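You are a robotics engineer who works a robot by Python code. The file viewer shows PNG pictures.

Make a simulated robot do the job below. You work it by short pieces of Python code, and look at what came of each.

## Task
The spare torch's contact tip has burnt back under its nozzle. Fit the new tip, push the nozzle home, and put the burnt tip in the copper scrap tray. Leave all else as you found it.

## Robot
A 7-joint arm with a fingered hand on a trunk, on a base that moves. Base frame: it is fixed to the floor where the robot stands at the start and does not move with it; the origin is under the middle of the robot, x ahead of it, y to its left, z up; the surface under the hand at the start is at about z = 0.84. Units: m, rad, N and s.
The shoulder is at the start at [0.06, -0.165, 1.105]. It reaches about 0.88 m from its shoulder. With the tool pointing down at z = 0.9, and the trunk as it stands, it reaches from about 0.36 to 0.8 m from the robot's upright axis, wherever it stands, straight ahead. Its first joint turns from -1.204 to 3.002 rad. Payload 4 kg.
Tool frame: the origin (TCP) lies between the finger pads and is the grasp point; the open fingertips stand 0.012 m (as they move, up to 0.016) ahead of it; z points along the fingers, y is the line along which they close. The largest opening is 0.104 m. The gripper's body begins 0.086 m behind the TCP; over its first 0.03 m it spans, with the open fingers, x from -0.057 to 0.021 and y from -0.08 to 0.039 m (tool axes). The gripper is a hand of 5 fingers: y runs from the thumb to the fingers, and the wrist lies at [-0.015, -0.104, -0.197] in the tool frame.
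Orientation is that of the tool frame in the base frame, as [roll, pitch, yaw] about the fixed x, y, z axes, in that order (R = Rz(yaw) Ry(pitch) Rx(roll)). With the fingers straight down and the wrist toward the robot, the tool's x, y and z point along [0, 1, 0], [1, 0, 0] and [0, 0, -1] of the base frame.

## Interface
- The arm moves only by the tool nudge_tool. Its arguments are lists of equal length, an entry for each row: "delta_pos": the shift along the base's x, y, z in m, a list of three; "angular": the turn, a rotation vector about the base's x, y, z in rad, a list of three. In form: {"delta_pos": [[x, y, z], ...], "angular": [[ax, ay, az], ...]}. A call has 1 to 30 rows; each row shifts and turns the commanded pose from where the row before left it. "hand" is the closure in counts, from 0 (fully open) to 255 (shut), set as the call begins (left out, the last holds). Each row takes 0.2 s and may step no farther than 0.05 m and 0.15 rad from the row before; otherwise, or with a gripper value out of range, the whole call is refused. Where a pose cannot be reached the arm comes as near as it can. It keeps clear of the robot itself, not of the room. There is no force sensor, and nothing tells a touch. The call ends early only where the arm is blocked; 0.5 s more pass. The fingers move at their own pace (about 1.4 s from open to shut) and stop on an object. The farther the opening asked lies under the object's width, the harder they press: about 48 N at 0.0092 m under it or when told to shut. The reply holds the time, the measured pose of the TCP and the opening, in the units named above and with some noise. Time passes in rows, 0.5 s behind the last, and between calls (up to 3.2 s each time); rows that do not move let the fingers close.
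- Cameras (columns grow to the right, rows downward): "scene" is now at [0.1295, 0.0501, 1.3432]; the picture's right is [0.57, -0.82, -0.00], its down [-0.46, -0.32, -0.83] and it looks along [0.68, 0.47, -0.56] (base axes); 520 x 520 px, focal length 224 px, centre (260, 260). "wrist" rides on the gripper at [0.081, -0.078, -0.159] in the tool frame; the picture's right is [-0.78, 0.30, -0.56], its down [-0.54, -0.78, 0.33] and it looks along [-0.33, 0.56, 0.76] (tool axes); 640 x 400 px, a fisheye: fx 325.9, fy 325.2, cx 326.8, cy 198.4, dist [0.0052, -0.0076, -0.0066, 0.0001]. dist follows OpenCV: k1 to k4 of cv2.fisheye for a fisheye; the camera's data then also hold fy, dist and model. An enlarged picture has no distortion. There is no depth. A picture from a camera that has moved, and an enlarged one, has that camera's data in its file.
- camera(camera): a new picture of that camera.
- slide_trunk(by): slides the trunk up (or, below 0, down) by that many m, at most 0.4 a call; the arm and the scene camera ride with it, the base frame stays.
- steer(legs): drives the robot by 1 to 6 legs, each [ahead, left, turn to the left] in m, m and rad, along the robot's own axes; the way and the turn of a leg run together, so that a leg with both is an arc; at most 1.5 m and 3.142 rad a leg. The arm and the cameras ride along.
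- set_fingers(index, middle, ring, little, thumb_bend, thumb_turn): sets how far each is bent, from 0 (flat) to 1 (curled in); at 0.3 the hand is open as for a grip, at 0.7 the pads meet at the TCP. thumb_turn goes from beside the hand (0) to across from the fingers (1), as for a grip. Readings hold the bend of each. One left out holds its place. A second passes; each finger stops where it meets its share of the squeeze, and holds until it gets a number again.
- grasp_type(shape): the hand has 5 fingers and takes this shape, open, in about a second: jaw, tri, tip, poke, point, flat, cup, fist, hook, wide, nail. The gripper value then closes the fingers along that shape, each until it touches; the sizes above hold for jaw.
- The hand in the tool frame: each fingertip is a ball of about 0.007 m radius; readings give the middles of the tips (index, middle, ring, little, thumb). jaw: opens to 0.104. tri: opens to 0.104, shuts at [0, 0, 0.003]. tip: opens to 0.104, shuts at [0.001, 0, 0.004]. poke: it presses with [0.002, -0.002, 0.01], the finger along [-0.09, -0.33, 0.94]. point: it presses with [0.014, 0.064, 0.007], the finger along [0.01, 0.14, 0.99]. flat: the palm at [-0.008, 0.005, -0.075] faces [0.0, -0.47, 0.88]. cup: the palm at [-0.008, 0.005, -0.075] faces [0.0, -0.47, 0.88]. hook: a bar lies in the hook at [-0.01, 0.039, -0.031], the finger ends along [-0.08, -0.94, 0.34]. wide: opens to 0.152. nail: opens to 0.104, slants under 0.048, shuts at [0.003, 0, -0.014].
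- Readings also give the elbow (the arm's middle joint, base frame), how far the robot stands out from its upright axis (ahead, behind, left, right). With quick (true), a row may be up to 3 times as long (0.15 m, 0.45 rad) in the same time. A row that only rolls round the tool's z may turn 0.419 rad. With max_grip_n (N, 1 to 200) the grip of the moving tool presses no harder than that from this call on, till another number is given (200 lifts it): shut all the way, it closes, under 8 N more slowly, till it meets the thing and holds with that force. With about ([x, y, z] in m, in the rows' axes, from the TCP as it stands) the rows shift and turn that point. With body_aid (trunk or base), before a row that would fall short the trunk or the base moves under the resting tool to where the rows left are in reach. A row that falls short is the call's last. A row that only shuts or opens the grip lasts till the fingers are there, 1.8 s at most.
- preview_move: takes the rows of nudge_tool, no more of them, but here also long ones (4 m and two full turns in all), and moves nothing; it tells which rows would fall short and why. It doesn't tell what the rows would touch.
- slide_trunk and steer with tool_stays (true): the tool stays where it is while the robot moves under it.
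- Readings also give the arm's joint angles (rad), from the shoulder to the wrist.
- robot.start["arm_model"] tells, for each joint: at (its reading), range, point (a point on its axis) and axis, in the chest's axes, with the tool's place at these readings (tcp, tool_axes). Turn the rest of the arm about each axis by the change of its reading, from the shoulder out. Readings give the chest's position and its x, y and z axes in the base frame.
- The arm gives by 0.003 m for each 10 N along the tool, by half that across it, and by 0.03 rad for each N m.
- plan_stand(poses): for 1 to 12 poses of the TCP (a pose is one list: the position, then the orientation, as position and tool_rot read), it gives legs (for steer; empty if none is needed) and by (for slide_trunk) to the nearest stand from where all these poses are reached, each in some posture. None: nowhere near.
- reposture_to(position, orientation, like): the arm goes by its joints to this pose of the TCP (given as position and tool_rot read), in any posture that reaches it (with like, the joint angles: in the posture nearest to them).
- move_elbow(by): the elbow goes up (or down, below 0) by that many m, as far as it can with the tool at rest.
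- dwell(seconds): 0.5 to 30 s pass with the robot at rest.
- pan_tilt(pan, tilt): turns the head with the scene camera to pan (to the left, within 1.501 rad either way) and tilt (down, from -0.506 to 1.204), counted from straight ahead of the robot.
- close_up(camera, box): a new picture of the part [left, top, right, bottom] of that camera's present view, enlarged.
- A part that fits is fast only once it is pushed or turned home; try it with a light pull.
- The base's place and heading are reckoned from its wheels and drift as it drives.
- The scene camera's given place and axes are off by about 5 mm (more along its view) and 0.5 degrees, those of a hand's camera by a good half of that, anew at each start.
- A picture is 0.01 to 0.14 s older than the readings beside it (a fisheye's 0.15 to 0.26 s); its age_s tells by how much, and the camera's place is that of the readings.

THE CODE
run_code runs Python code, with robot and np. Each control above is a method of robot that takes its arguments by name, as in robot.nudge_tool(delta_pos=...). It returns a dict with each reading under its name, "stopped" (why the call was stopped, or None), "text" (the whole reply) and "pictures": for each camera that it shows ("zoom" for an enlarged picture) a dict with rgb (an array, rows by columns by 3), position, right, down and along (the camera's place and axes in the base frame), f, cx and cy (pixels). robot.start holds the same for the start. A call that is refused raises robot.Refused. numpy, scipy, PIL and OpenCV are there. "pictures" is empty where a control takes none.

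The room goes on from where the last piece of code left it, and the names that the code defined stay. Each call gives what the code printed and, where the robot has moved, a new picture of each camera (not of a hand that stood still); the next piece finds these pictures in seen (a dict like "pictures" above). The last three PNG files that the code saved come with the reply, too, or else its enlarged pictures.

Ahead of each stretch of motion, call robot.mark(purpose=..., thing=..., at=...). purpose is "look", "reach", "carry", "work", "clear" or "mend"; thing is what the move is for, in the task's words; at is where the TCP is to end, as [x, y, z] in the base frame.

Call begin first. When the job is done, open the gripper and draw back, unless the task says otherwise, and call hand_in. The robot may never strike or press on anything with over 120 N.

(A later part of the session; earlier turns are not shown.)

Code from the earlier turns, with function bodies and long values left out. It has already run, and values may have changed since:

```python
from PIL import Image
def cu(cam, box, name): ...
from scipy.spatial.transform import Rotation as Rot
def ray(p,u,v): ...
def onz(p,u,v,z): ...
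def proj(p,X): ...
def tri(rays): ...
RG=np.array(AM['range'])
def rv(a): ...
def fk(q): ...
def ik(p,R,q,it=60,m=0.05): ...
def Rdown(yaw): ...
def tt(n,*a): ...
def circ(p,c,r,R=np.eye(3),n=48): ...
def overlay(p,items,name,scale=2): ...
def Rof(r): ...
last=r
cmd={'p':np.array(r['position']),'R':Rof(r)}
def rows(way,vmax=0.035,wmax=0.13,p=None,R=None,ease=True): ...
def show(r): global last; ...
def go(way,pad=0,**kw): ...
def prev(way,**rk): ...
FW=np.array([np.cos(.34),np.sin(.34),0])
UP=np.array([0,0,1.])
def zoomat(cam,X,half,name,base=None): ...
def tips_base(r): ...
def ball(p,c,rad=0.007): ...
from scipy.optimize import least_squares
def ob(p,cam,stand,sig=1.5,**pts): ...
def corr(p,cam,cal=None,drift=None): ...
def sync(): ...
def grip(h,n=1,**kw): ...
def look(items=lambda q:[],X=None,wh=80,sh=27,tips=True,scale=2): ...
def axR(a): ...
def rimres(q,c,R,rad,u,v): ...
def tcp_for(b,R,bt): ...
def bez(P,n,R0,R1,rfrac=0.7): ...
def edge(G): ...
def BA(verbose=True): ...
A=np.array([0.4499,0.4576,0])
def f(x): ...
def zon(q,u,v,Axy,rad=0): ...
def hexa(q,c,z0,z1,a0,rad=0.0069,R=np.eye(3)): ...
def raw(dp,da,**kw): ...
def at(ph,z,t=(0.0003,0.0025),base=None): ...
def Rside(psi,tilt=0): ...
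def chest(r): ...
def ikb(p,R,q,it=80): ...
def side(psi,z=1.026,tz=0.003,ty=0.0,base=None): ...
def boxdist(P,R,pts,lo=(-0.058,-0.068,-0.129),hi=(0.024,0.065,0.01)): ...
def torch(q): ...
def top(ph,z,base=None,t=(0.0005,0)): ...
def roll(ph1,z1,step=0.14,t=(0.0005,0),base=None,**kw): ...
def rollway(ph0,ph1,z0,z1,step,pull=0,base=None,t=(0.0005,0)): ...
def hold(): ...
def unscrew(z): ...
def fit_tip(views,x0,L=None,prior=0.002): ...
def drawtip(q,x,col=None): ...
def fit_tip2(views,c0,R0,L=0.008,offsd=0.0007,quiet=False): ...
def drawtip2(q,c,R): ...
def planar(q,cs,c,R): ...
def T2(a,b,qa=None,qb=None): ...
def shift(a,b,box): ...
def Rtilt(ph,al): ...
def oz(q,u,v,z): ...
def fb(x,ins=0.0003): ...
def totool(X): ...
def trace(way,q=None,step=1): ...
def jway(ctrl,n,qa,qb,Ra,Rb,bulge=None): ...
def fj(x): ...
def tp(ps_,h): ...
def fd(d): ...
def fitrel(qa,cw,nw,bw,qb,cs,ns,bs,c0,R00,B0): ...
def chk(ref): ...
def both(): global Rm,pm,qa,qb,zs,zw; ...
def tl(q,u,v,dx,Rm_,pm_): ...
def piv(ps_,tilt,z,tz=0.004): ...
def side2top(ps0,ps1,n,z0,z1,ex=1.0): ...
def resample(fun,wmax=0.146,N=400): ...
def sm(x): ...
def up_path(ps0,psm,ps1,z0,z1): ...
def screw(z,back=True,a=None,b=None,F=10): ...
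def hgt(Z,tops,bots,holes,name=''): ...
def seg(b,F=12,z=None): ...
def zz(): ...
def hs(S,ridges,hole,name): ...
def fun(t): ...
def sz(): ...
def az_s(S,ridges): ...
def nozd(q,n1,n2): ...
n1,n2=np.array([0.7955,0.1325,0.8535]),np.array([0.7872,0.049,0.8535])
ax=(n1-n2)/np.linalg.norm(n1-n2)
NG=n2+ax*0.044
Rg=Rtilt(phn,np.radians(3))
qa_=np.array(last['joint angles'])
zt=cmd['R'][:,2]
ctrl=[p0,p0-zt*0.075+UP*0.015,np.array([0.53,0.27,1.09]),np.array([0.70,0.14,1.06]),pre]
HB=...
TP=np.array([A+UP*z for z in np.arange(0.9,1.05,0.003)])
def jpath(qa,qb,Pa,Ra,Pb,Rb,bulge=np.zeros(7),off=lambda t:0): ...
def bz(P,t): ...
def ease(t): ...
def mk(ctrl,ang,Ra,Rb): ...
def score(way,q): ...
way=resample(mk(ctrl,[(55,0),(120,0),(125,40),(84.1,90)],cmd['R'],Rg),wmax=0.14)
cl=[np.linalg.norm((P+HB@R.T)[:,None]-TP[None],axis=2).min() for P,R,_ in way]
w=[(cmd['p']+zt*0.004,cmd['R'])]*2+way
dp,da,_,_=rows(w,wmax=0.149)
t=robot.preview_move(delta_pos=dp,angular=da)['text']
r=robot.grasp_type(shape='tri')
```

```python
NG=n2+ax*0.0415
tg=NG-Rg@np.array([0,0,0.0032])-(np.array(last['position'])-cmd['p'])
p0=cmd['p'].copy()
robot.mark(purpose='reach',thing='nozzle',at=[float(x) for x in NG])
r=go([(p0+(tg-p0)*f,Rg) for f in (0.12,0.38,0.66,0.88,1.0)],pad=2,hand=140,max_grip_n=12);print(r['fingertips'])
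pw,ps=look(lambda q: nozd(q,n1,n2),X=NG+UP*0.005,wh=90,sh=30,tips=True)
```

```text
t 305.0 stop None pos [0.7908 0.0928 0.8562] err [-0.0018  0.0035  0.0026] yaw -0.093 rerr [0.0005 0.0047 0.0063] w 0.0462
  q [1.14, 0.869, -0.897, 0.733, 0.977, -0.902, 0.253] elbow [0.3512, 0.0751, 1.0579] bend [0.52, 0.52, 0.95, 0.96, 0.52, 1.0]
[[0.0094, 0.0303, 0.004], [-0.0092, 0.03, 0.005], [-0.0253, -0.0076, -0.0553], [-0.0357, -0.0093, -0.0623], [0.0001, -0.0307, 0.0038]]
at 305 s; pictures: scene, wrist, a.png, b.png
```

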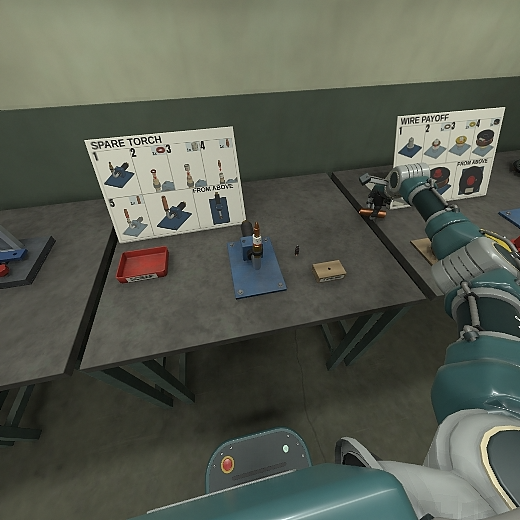

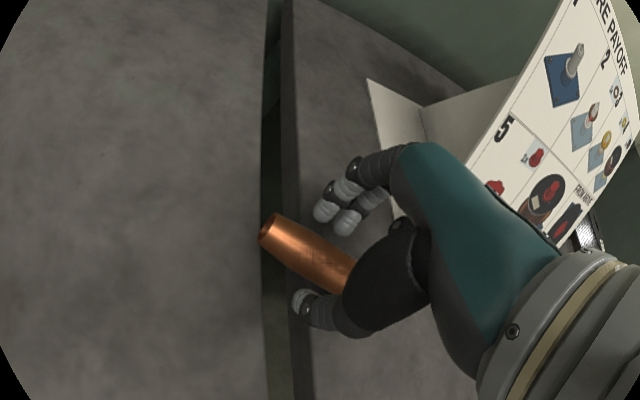

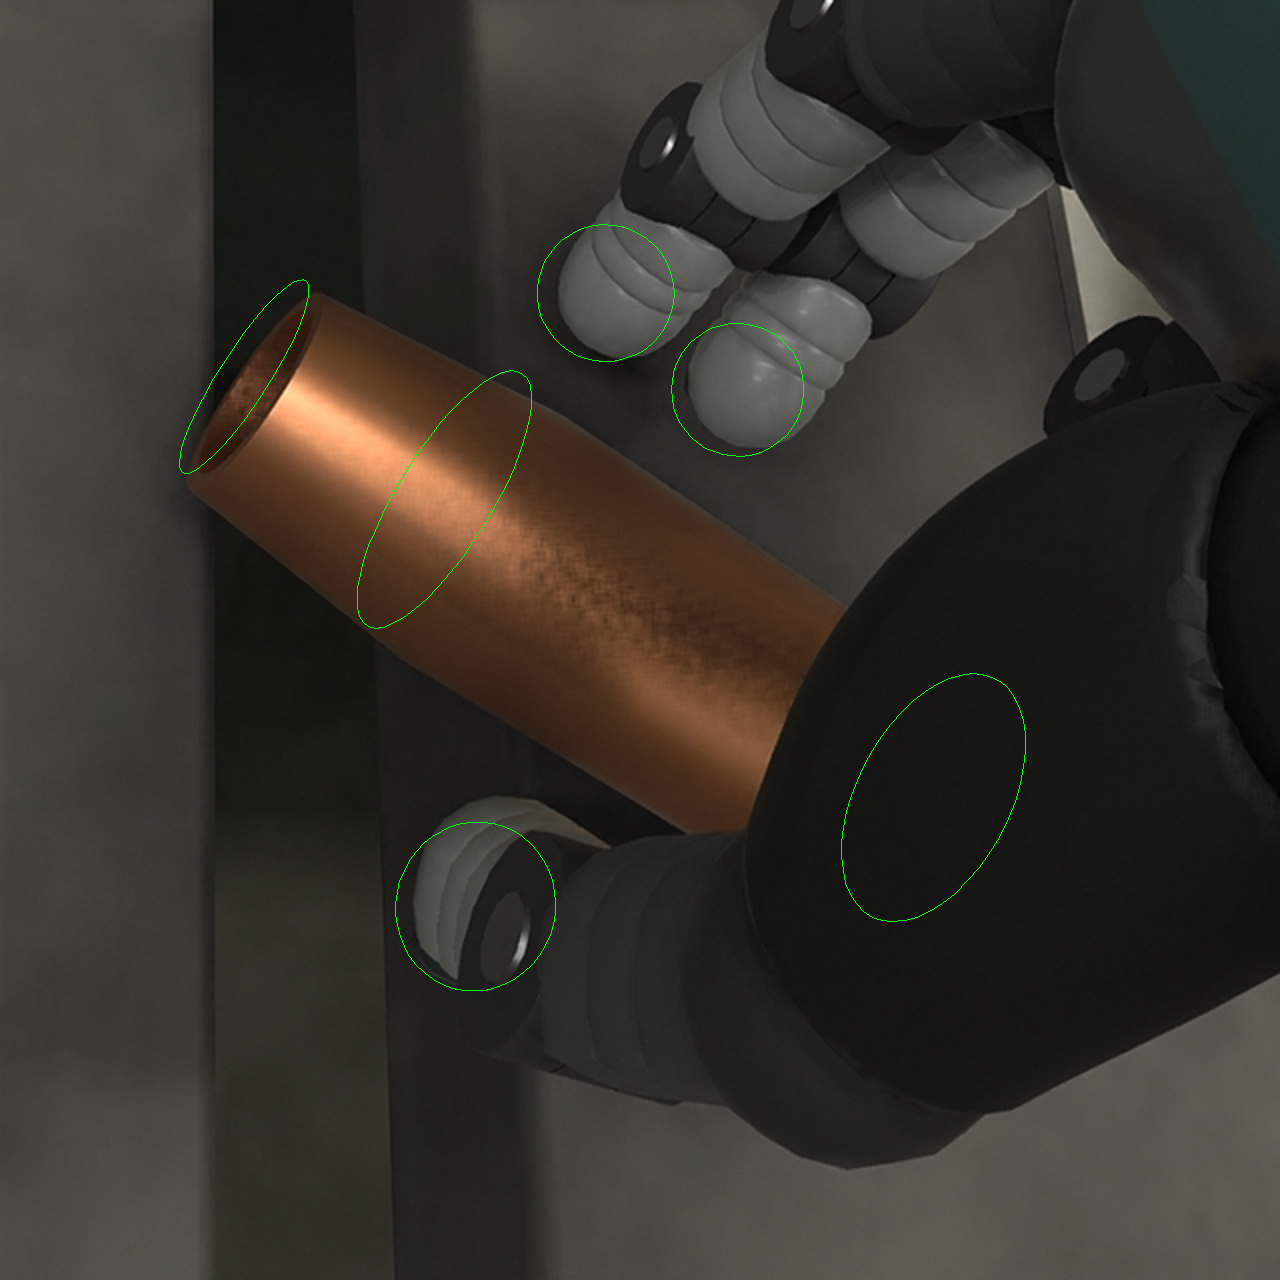

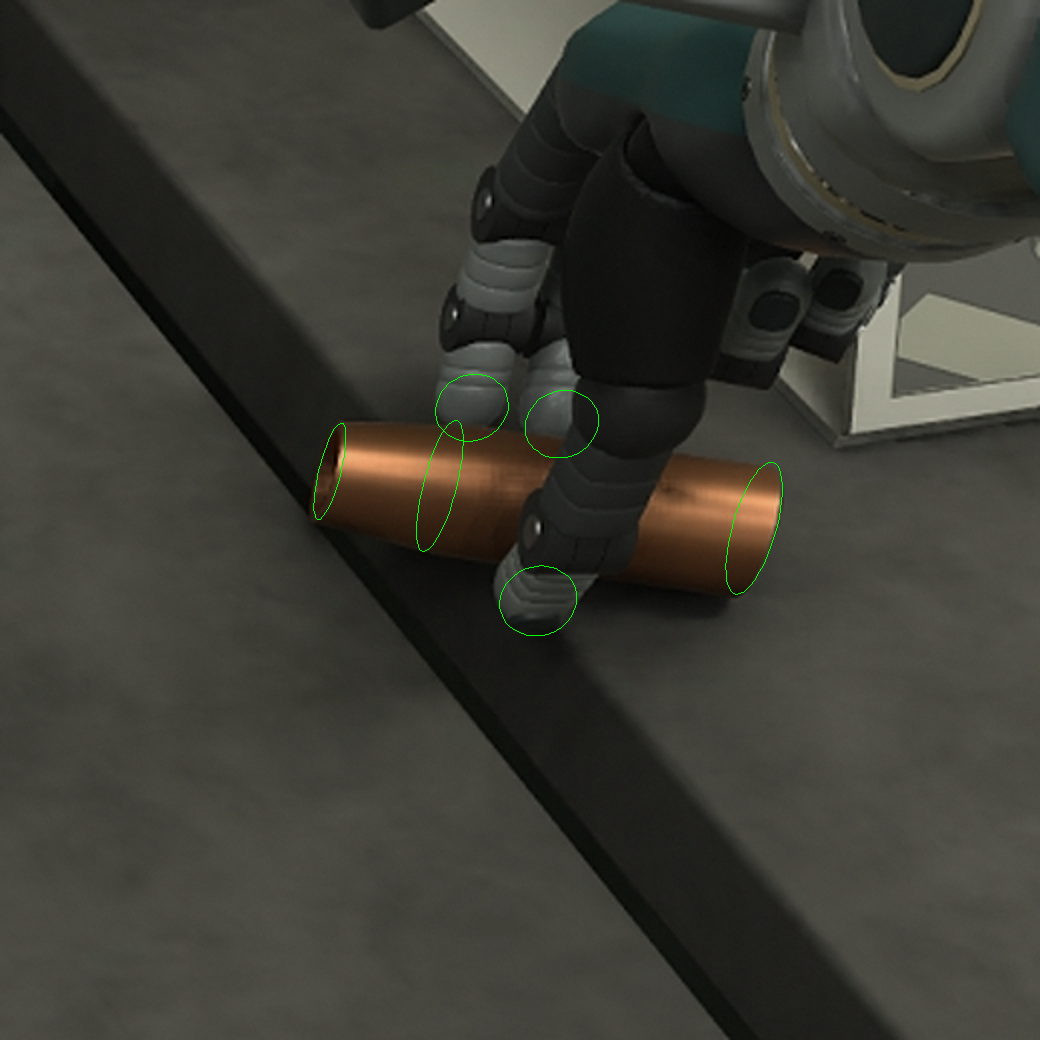

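```python
r=go([(cmd['p']-Rg[:,0]*0.003,Rg)],hand=160)
r=grip(255,n=4,max_grip_n=12)
BOXN=[240,175,400,335]
NW0=cu('wrist',BOXN,'a.png');s_=zoomat('scene',NG+UP*0.005,30,'b.png')
```

```text
t 305.7 stop None pos [0.7919 0.0886 0.8576] err [-0.0004  0.0023  0.004 ] yaw -0.093 rerr [0.0005 0.0047 0.0063] w 0.0425
  q [1.14, 0.867, -0.894, 0.721, 0.984, -0.897, 0.237] elbow [0.3522, 0.0766, 1.0598] bend [0.54, 0.54, 0.95, 0.97, 0.54, 1.0]
t 308.3 stop None pos [0.7918 0.0884 0.8577] err [-0.0005  0.0021  0.0041] yaw -0.092 rerr [-0.0004  0.0058  0.0073] w 0.0208
  q [1.14, 0.869, -0.894, 0.723, 0.984, -0.899, 0.239] elbow [0.3522, 0.0766, 1.0598] bend [0.62, 0.62, 1.0, 1.0, 0.62, 1.0]
  tips [[0.0091, 0.0184, 0.003], [-0.0088, 0.0182, 0.0042], [-0.0252, -0.0041, -0.0656], [-0.0366, -0.0056, -0.0707], [0.0005, -0.0187, 0.0031]]
at 308 s; pictures: scene, wrist, a.png, b.png
```

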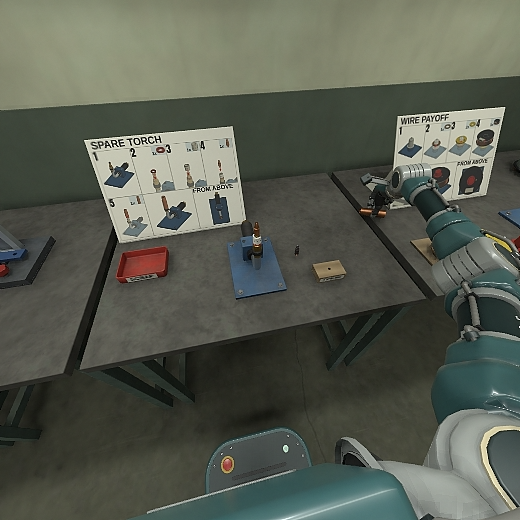

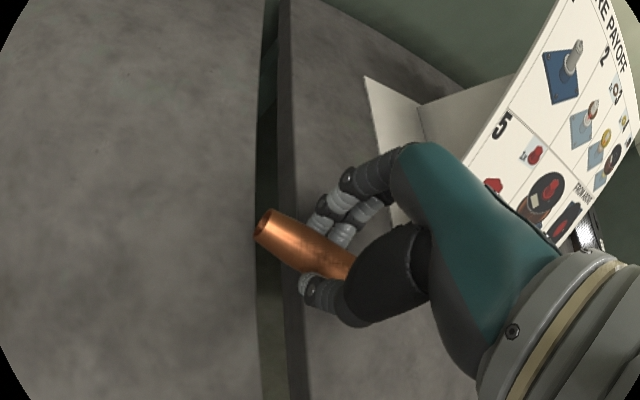

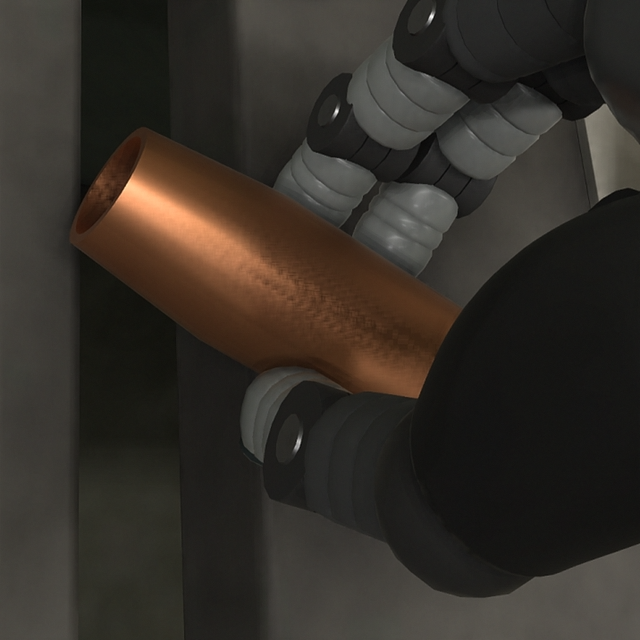

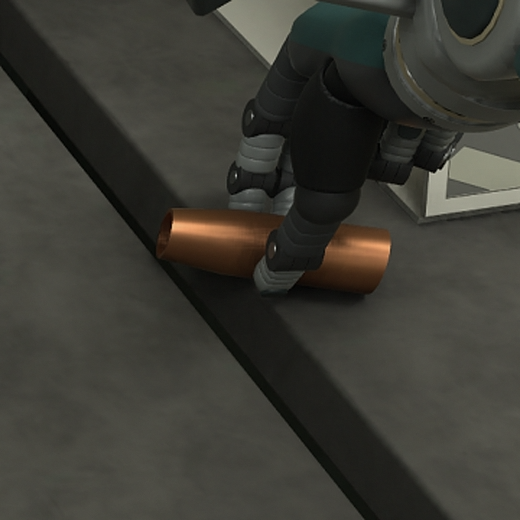

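```python
robot.mark(purpose='carry',thing='nozzle',at=[float(A[0]),float(A[1]),1.02])
r=go([(cmd['p']+UP*0.003,Rg),(cmd['p']+UP*0.009,Rg)],pad=3);print(r['fingertips'])
NW1=cu('wrist',BOXN,'a.png');s_=zoomat('scene',NG+UP*0.012,30,'b.png')
print('mouth',shift(NW0,NW1,(88,140,150,225)),'index',shift(NW0,NW1,(290,120,380,210)),'thumb',shift(NW0,NW1,(250,375,330,470)))
```

```text
t 309.4 stop None pos [0.7912 0.089  0.868 ] err [-0.0011  0.0027  0.0054] yaw -0.092 rerr [-0.0004  0.0058  0.0073] w 0.0209
  q [1.15, 0.878, -0.892, 0.742, 0.979, -0.92, 0.246] elbow [0.3538, 0.0722, 1.0633] bend [0.62, 0.62, 1.0, 1.0, 0.62, 1.0]
[[0.0091, 0.0184, 0.003], [-0.0088, 0.0182, 0.0042], [-0.0254, -0.0037, -0.0666], [-0.0366, -0.0056, -0.0707], [0.0016, -0.0178, 0.003]]
mouth (-1, -6, 0.993) index (0, 0, 0.982) thumb (-4, -1, 0.982)
at 309 s; pictures: scene, wrist, a.png, b.png
```

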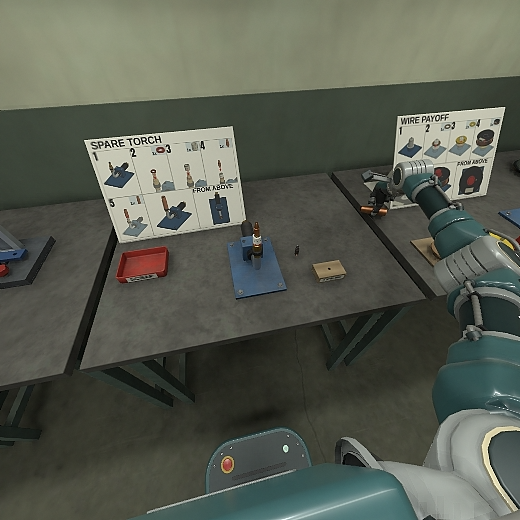

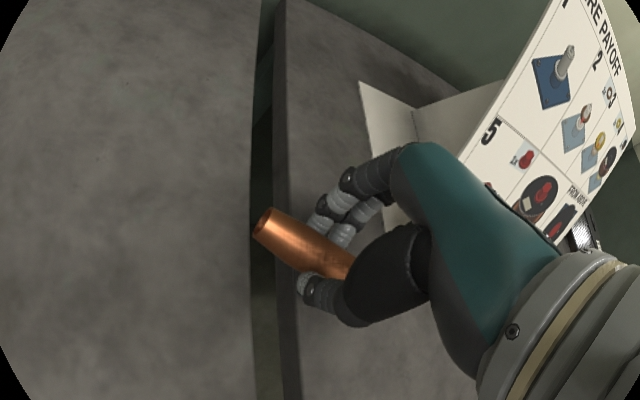

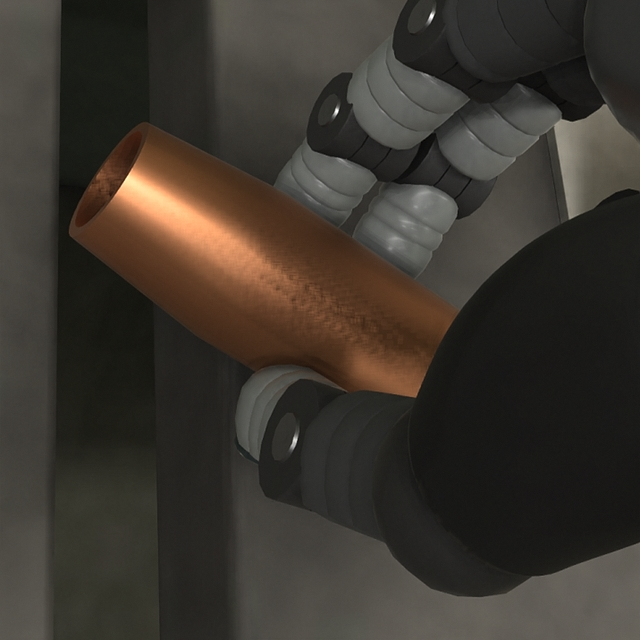

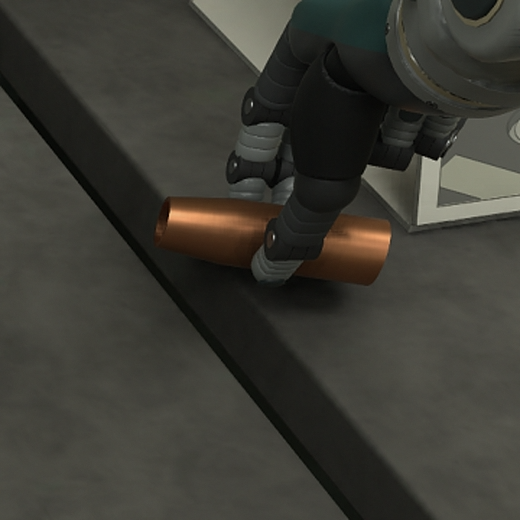

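```python
r=robot.dwell(seconds=0.8);show(r);print(r['fingertips'])
NW2=cu('wrist',BOXN,'a.png')
print('mouth',shift(NW1,NW2,(88,140,150,225)),'index',shift(NW1,NW2,(290,120,380,210)),'thumb',shift(NW1,NW2,(250,375,330,470)))
CR=np.array(last['chest axes']).T;Cp=np.array(last['chest position']);qa_=np.array(last['joint angles'])
p0=cmd['p'].copy();hovN=side(np.radians(125),1.0500+0.041+0.008)[0];print(hovN)
ctrlN=[p0,p0+UP*0.10-FW*0.02,np.array([0.58,0.26,1.12]),hovN+np.array([0.03,-0.06,0.012]),hovN]
for ang in ([(84.1,90),(95,60),(125,0),(125,0)],[(84.1,90),(110,40),(130,0),(125,0)]):
    way=resample(mk(ctrlN,ang,cmd['R'],Rside(np.radians(125))),wmax=0.13);print(len(way),score(way,qa_))
    prev(way+[side(np.radians(125),1.0)+(0.2,)],wmax=0.149)
```

```text
t 310.2 stop None pos [0.7911 0.0889 0.8684] err [-0.0012  0.0026  0.0058] yaw -0.092 rerr [0.0005 0.0057 0.0073] w 0.0209
  q [1.15, 0.88, -0.892, 0.742, 0.979, -0.922, 0.246] elbow [0.3538, 0.0722, 1.0633] bend [0.62, 0.62, 1.0, 1.0, 0.62, 1.0]
[[0.0091, 0.0184, 0.003], [-0.0088, 0.0182, 0.0042], [-0.0254, -0.0037, -0.0666], [-0.0366, -0.0056, -0.0707], [0.0016, -0.0178, 0.003]]
mouth (0, 0, 0.999) index (0, 0, 0.999) thumb (0, 0, 0.999)
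[0.4516 0.4551 1.099 ]
16 (np.float64(0.1645593542137339), np.float64(0.6150778461368811), array([ 0.4834,  0.8793, -0.279 ,  1.8982,  2.1661, -0.827 ,  0.6205]))
17 every row is in reach
fingertips at the last pose, as now bent (base frame): [[0.462, 0.47, 1.013], [0.462, 0.47, 0.996], [0.484, 0.401, 0.979], [0.486, 0.395, 0.967], [0.433, 0.449, 1.005]]
18 (np.float64(0.20237570108228398), np.float64(0.38888702125445174), array([ 0.4538,  0.797 , -0.1911,  1.8982,  2.0674, -0.9036,  0.6816]))
19 every row is in reach
fingertips at the last pose, as now bent (base frame): [[0.462, 0.47, 1.013], [0.462, 0.47, 0.996], [0.484, 0.4, 0.979], [0.486, 0.395, 0.967], [0.433, 0.449, 1.005]]
at 310 s; pictures: scene, wrist, a.png
```

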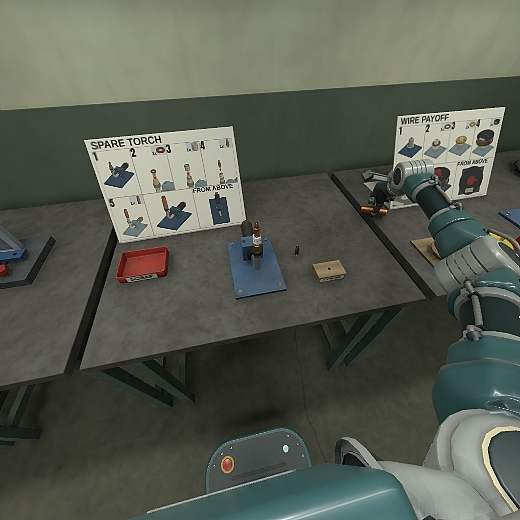

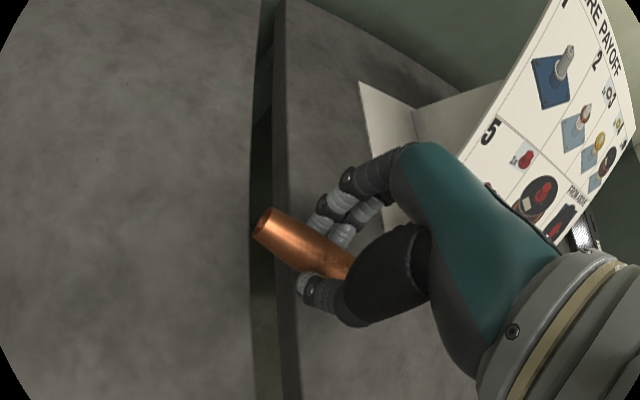

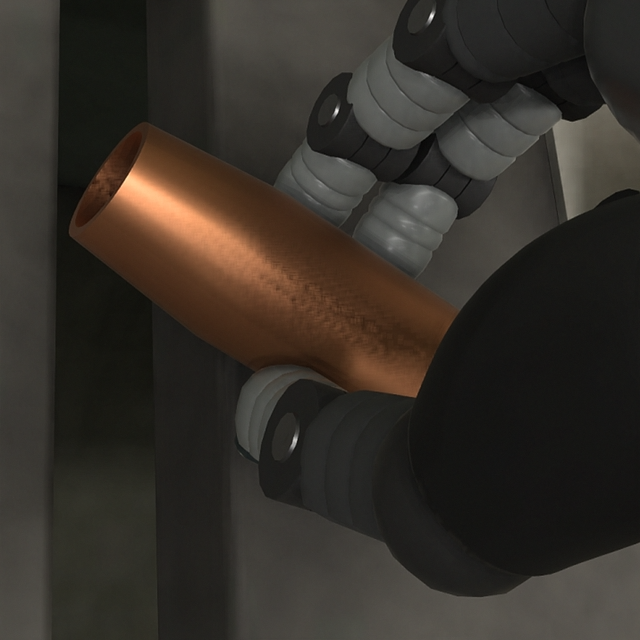

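```python
psN=np.radians(135);RN_=Rside(psN)
hovN=side(psN,1.0500+0.041+0.006)[0]
ctrlN=[p0,p0+UP*0.10-FW*0.02,np.array([0.58,0.26,1.125]),hovN+np.array([0.03,-0.06,0.015]),hovN]
way=resample(mk(ctrlN,[(84.1,90),(98,55),(135,0),(135,0)],cmd['R'],RN_),wmax=0.125);print(len(way),score(way,qa_))
NB_=np.array([[-0.041,0.0135*np.cos(a),0.0035+0.0135*np.sin(a)] for a in np.linspace(0,6.28,12)]+[[-0.058,0,-0.03],[-0.058,0.04,-0.03],[-0.058,0,-0.06]])
print('clear',np.round([np.linalg.norm((P+NB_@R.T)[:,None]-TP[None],axis=2).min() for P,R,_ in way],3))
print('minz',np.round([(P+NB_@R.T)[:,2].min() for P,R,_ in way],3))
dp,da,_,_=rows(way+[side(psN,1.0)+(0.2,)],wmax=0.149);t=robot.preview_move(delta_pos=dp,angular=da)['text'];print(len(dp),t[:60]);assert t.startswith('every')
r=go(way,wmax=0.149,pad=2);print(r['fingertips'],r['chest position'])
NW3=cu('wrist',BOXN,'a.png');Image.fromarray(NW3['rgb']).resize((1280,1280),Image.BICUBIC).save('a.png')
NS3=zoomat('scene',A+UP*1.07,36,'b.png');Image.fromarray(NS3['rgb']).resize((1040,1040),Image.BICUBIC).save('b.png')
```

```text
17 (np.float64(0.16822913450525678), np.float64(0.6145448438377764), array([ 0.5733,  0.7605, -0.2721,  1.7434,  2.2059, -1.0862,  0.5557]))
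clear [0.524 0.516 0.503 0.483 0.456 0.424 0.389 0.354 0.316 0.277 0.237 0.197
 0.155 0.113 0.072 0.03  0.014]
minz [0.856 0.869 0.886 0.906 0.927 0.948 0.967 0.985 1.002 1.017 1.03  1.041
 1.05  1.052 1.051 1.047 1.039]
18 every row is in reach
fingertips at the last pose, as now be
t 314.8 stop None pos [0.4486 0.4584 1.103 ] err [-0.0034  0.0029  0.006 ] yaw 0.791 rerr [ 0.0034 -0.0047  0.0054] w 0.0209
  q [0.625, 0.862, -0.401, 1.768, 2.332, -0.99, 0.487] elbow [0.2892, 0.0499, 0.9735] bend [0.62, 0.62, 1.0, 1.0, 0.62, 1.0]
[[0.0094, 0.0169, 0.0044], [-0.0076, 0.0166, 0.0039], [-0.0254, -0.0037, -0.0666], [-0.0366, -0.0056, -0.0707], [0.0016, -0.0178, 0.003]] [-0.0401, 0.3723, 1.1449]
at 315 s; pictures: scene, wrist, a.png, b.png
```

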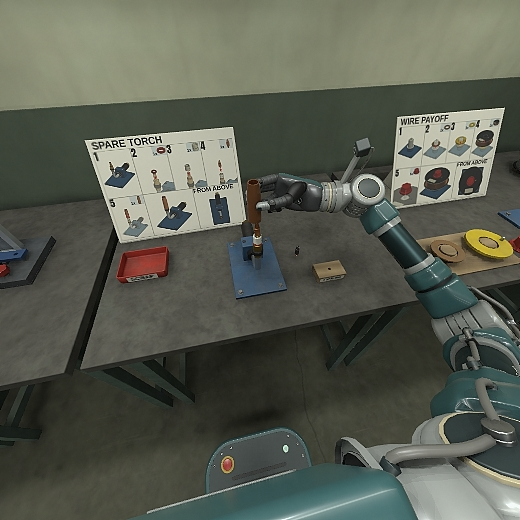

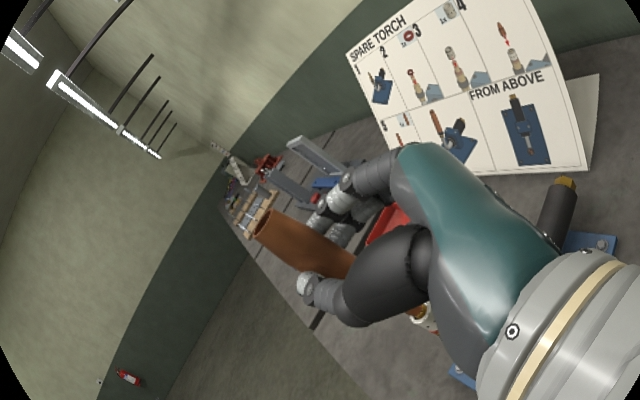

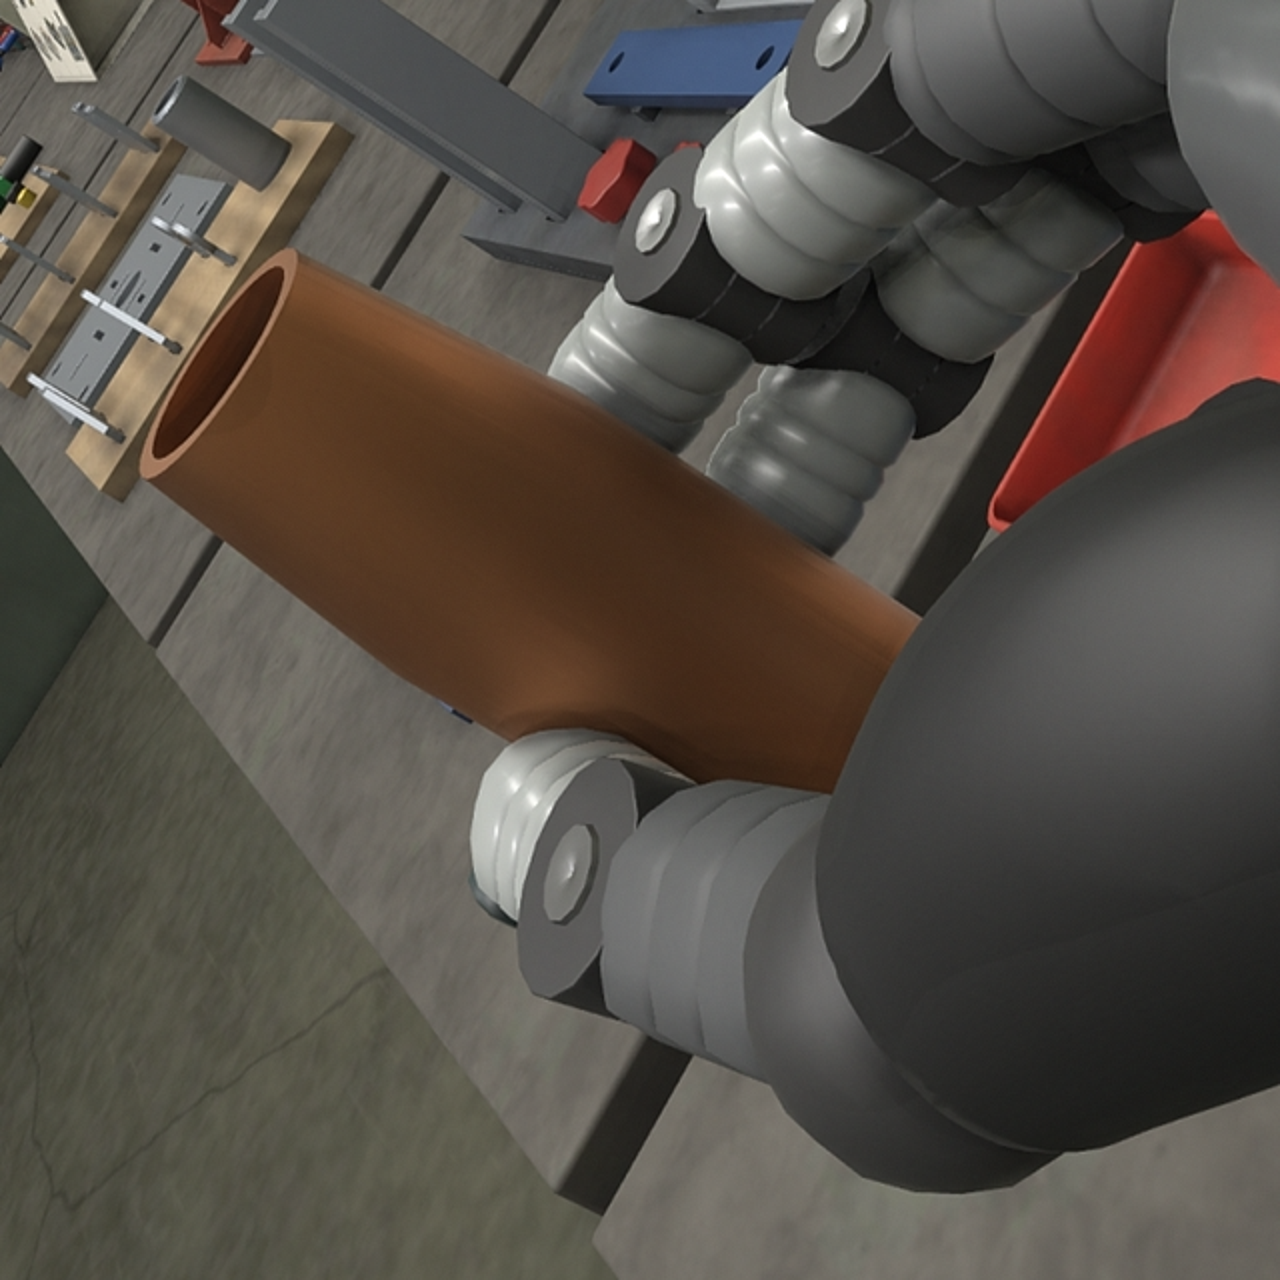

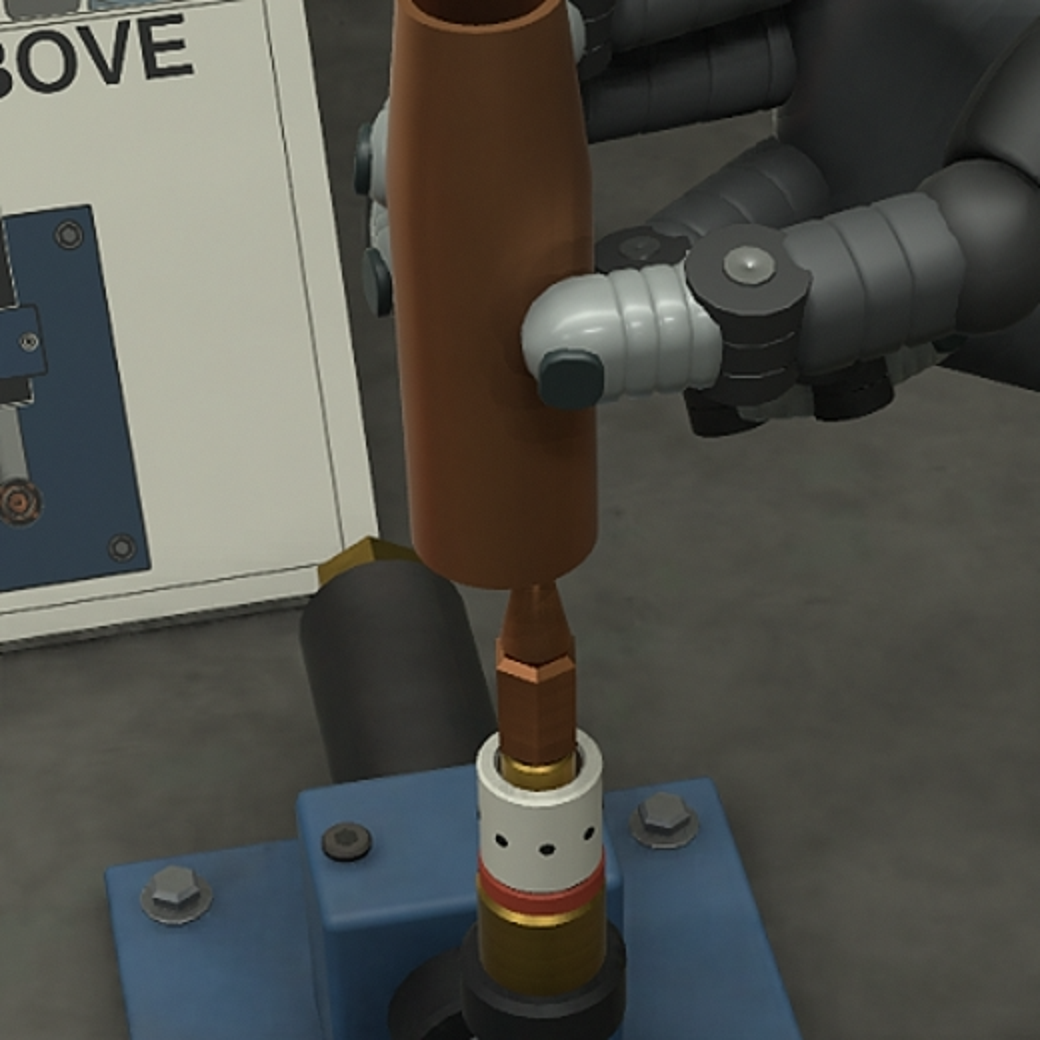

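```python
NS4=zoomat('scene',A+UP*1.083,42,'b.png');Image.fromarray(NS4['rgb']).resize((1040,1040),Image.BICUBIC).save('b.png')
ND=zoomat('wrist',A+UP*1.012,27,'a.png');q=corr(ND,'w')
overlay(q,[circ(q,A+UP*1.013,0.0098),circ(q,A+UP*1.0157,0.0057)]+hexa(q,A,1.0174,1.0343,np.radians(9.5)),'a.png',2)
```

```text
at 315 s; pictures: b.png, a.png
```

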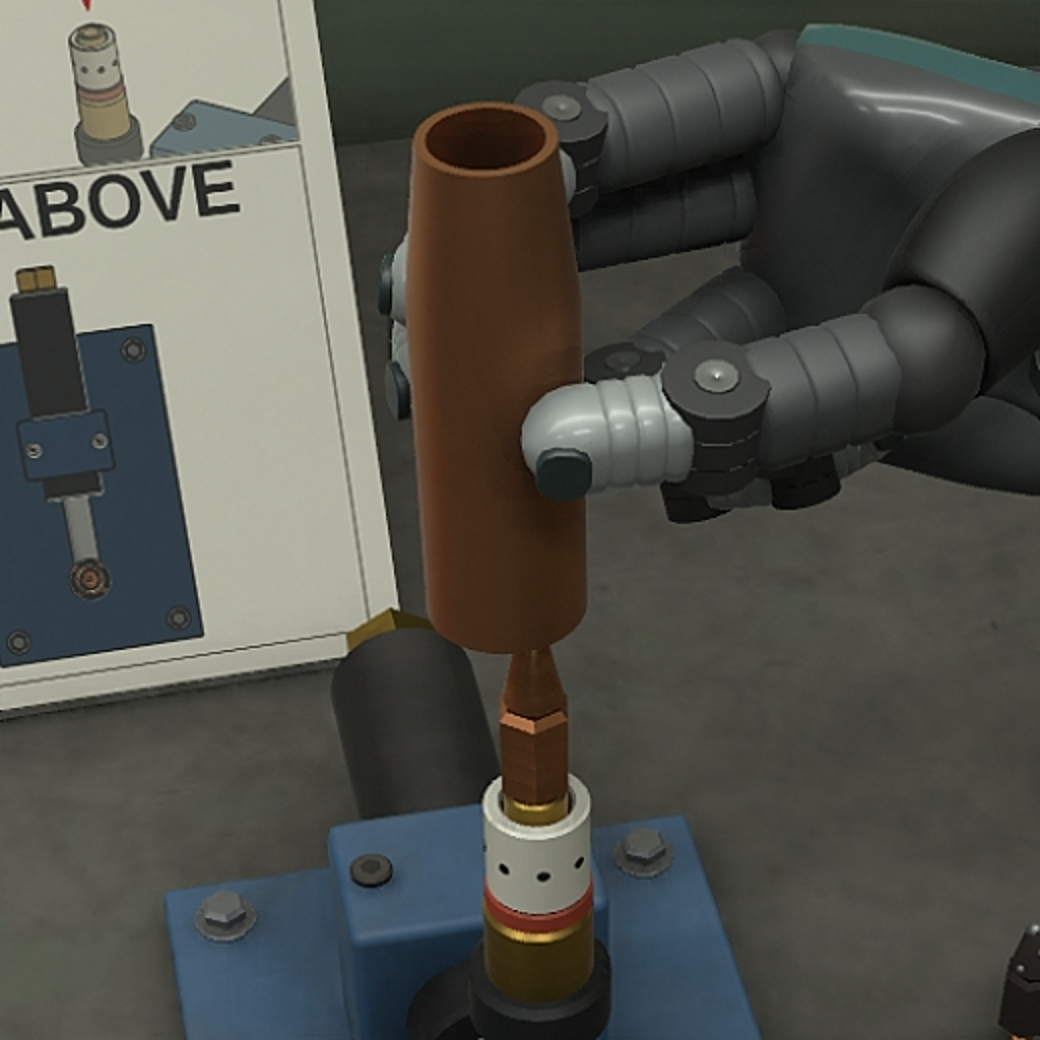

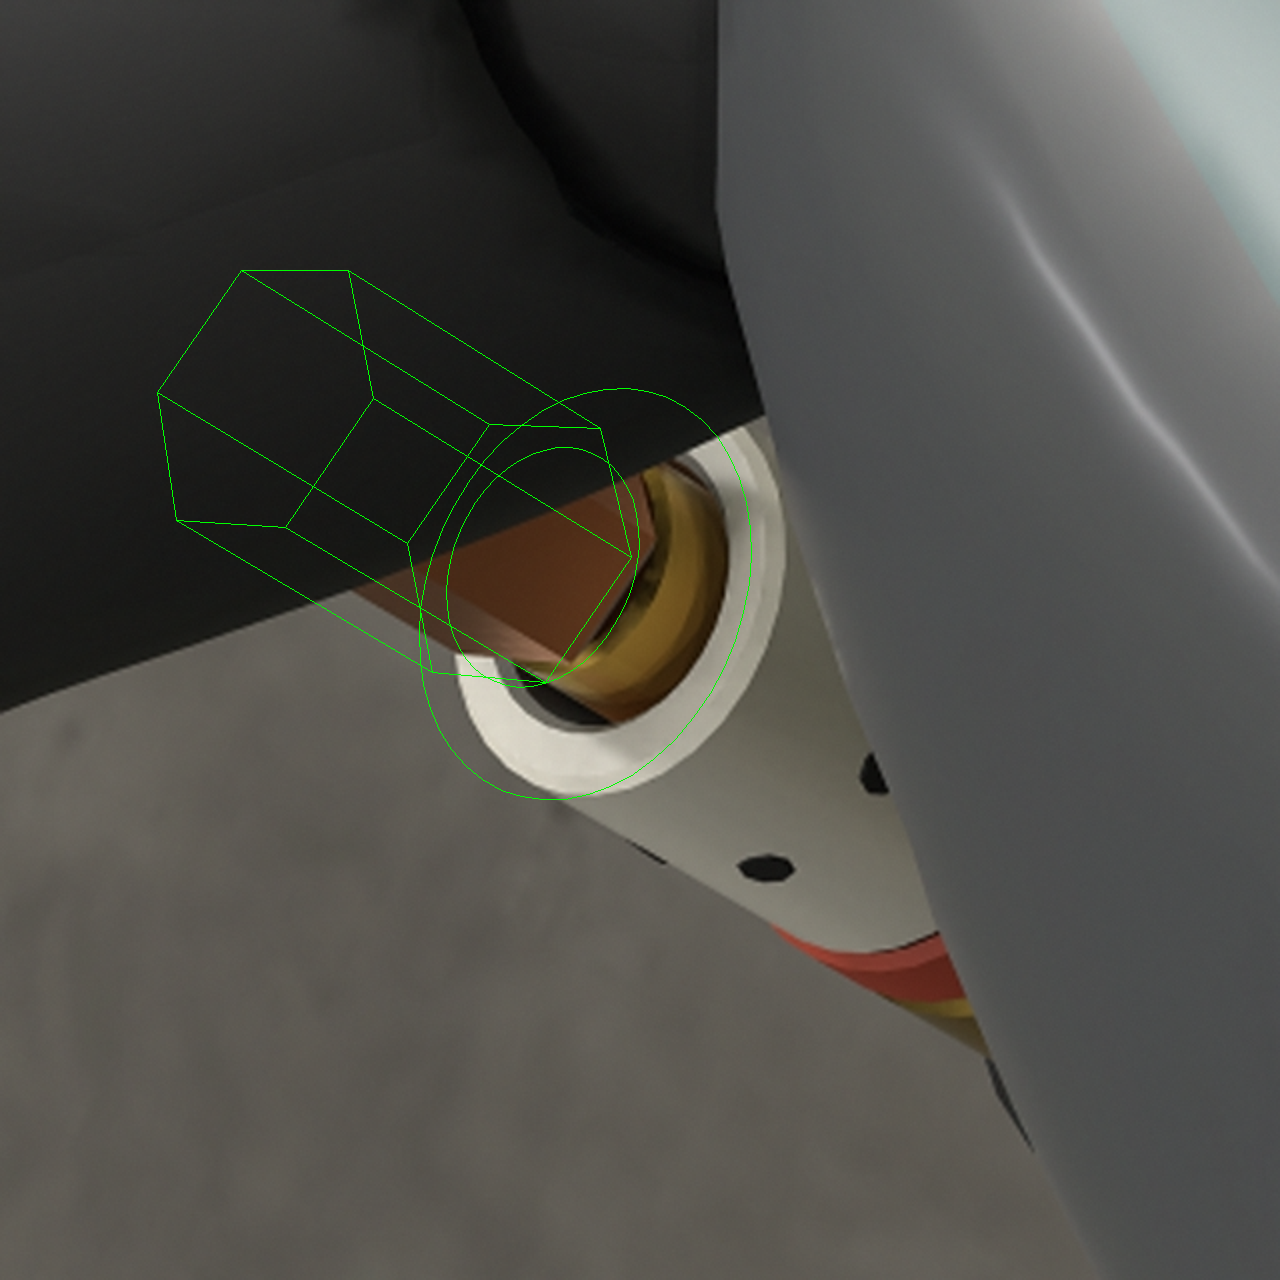

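```python
def silres(q,c,z,rad,u,v):
    o,d=ray(q,u/2,v/2);n=np.cross(d,z);n/=np.linalg.norm(n)
    return (abs((c-o)@n)-rad)*q['f']/np.linalg.norm(c+z*0.03-o)
def hexres(q,T,tp_,u,v,az=np.radians(9.5)):
    return min((proj(q,T+np.array([0.0069*np.cos(az+k*np.pi/3),0.0069*np.sin(az+k*np.pi/3),0.0169*tp_]))-np.array([u,v])/2 for k in range(6)),key=np.linalg.norm)
qn,qd,q4=corr(NW3,'w'),corr(ND,'w'),corr(NS4,'s');Rm,pm=Rof(last),np.array(last['position'])
def fn(x):
    c,R,L,R0_,r0_,T,off=x[:3],axR(x[3:5]),x[5],x[6],x[7],x[8:11],x[11:14];z=R[:,2];o=[]
    for u,v in [(290,249),(297,270),(262,355),(200,435),(150,478),(140,462),(175,378),(240,288)]: o.append(rimres(qn,c+z*L,R,r0_,u/2,v/2))
    for u,v in [(600,408),(700,472),(830,558),(920,617),(440,700),(505,738)]: o.append(silres(qn,c,z,R0_,u,v))
    for u,v in [(413,140),(486,101),(559,138),(486,177)]: o.append(rimres(q4,c+off+z*L,R,r0_,u/2,v/2))
    for u,v in [(508,654),(440,632),(575,631)]: o.append(rimres(q4,c+off,R,R0_,u/2,v/2))
    for u,v in [(411,400),(420,520),(427,605),(582,330),(586,520),(587,600)]: o.append(silres(q4,c+off,z,R0_,u,v))
    for tp_,u,v in [(1,535,733),(0,537,803),(1,501,723),(1,567,720)]: o+=list(hexres(q4,T+off,tp_,u,v))
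    for tp_,u,v in [(0,654,535),(0,570,662)]: o+=list(0.5*hexres(qd,T,tp_,u,v))
    return o+list(off/0.001)+[(L-0.084)/0.002,(R0_-0.0135)/0.001,(r0_-0.0105)/0.001]
s=least_squares(fn,np.r_[pm+Rm@np.array([-0.041,0,0.0035]),0,0,0.084,0.0135,0.0105,A+UP*1.0174,0,0,0],x_scale=[.001]*3+[.02]*2+[.001]*9)
x=s.x;print(np.round(s.fun,1));C=np.linalg.inv(s.jac.T@s.jac)
cz,Rz_,Tz=x[:3],axR(x[3:5]),x[8:11]
print('bottom',cz,'axis',Rz_[:,2],'L,R,r',x[5:8],'torch',Tz,'off',x[11:14]);print('bottom-torch',cz-Tz,'sd',[np.sqrt(C[i,i]+C[8+i,8+i]-2*C[i,8+i]).round(4) for i in range(3)],'tilt sd',np.sqrt(np.diag(C))[3:5])
print('tool',totool(cz),Rm.T@Rz_[:,2])
```

```text
[-0.8  0.   2.  -0.2 -0.5  0.3  1.1  0.5 -0.8  0.1  0.2  0.4  0.1 -0.2
  0.3  0.4 -0.3 -0.1 -0.2 -0.6  0.8  0.5  0.2 -0.3 -0.2  0.2  0.1 -0.2
  0.1 -0.5  0.8 -0.5 -1.1  0.7 -0.4  0.3  0.5 -0.1 -0.1  0.  -1.2  0.4
  0.  -0.1  0.1]
bottom [0.4458 0.4623 1.0596] axis [0.0109 0.0142 0.9998] L,R,r [0.0841 0.0134 0.0106] torch [0.4509 0.4589 1.0159] off [ 0.     -0.0012  0.0004]
bottom-torch [-0.0051  0.0034  0.0437] sd [np.float64(0.0002), np.float64(0.0002), np.float64(0.0004)] tilt sd [0.0031 0.003 ]
tool [-0.0434  0.0005  0.0048] [0.9997 0.0235 0.0014]
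at 315 s; pictures: none, as the robot has not moved
```

```python
NBt=totool(cz);NAt=Rm.T@Rz_[:,2]
RU=rv(np.cross(Rz_[:,2],UP))@cmd['R']
TC=cmd['p']+cmd['R']@NBt-(cz-Tz)
def nz(h): return (TC+UP*h-RU@NBt,RU)
print(TC,nz(0.04)[0]-cmd['p'])
robot.mark(purpose='carry',thing='nozzle',at=[float(v) for v in nz(-0.04)[0]])
r=go([nz(0.040),nz(0.032),nz(0.02),nz(0.009),nz(0.003)],pad=2);print(r['fingertips'])
def nlook(hh):
    global NSa,NDa
    NW=cu('wrist',BOXN,'c.png');print('mouth',shift(NW3,NW,(88,140,150,225)))
    NSa=zoomat('scene',A+UP*(1.0174+hh-0.012),17,'b.png');Image.fromarray(NSa['rgb']).resize((1040,1040),Image.BICUBIC).save('b.png')
    NDa=zoomat('wrist',A+UP*0.965,40,'a.png');q=corr(NDa,'w');overlay(q,[circ(q,A+UP*0.969,0.0145),circ(q,A+UP*0.959,0.0145)],'a.png',2)
nlook(0.003)
```

```text
[0.4541 0.4558 1.0099] [ 0.0047 -0.004  -0.0037]
t 316.3 stop None pos [0.4548 0.4536 1.0615] err [-0.0019  0.0022  0.0052] yaw 0.789 rerr [-0.0013  0.0018  0.0034] w 0.0209
  q [0.546, 0.838, -0.396, 1.714, 2.353, -1.018, 0.358] elbow [0.2771, 0.0507, 0.9568] bend [0.62, 0.62, 1.0, 1.0, 0.62, 1.0]
[[0.0094, 0.0169, 0.0044], [-0.0076, 0.0166, 0.0039], [-0.0254, -0.0037, -0.0666], [-0.0366, -0.0056, -0.0707], [0.0016, -0.0178, 0.003]]
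mouth (0, 0, 0.811)
at 316 s; pictures: scene, wrist, c.png, b.png, a.png
```

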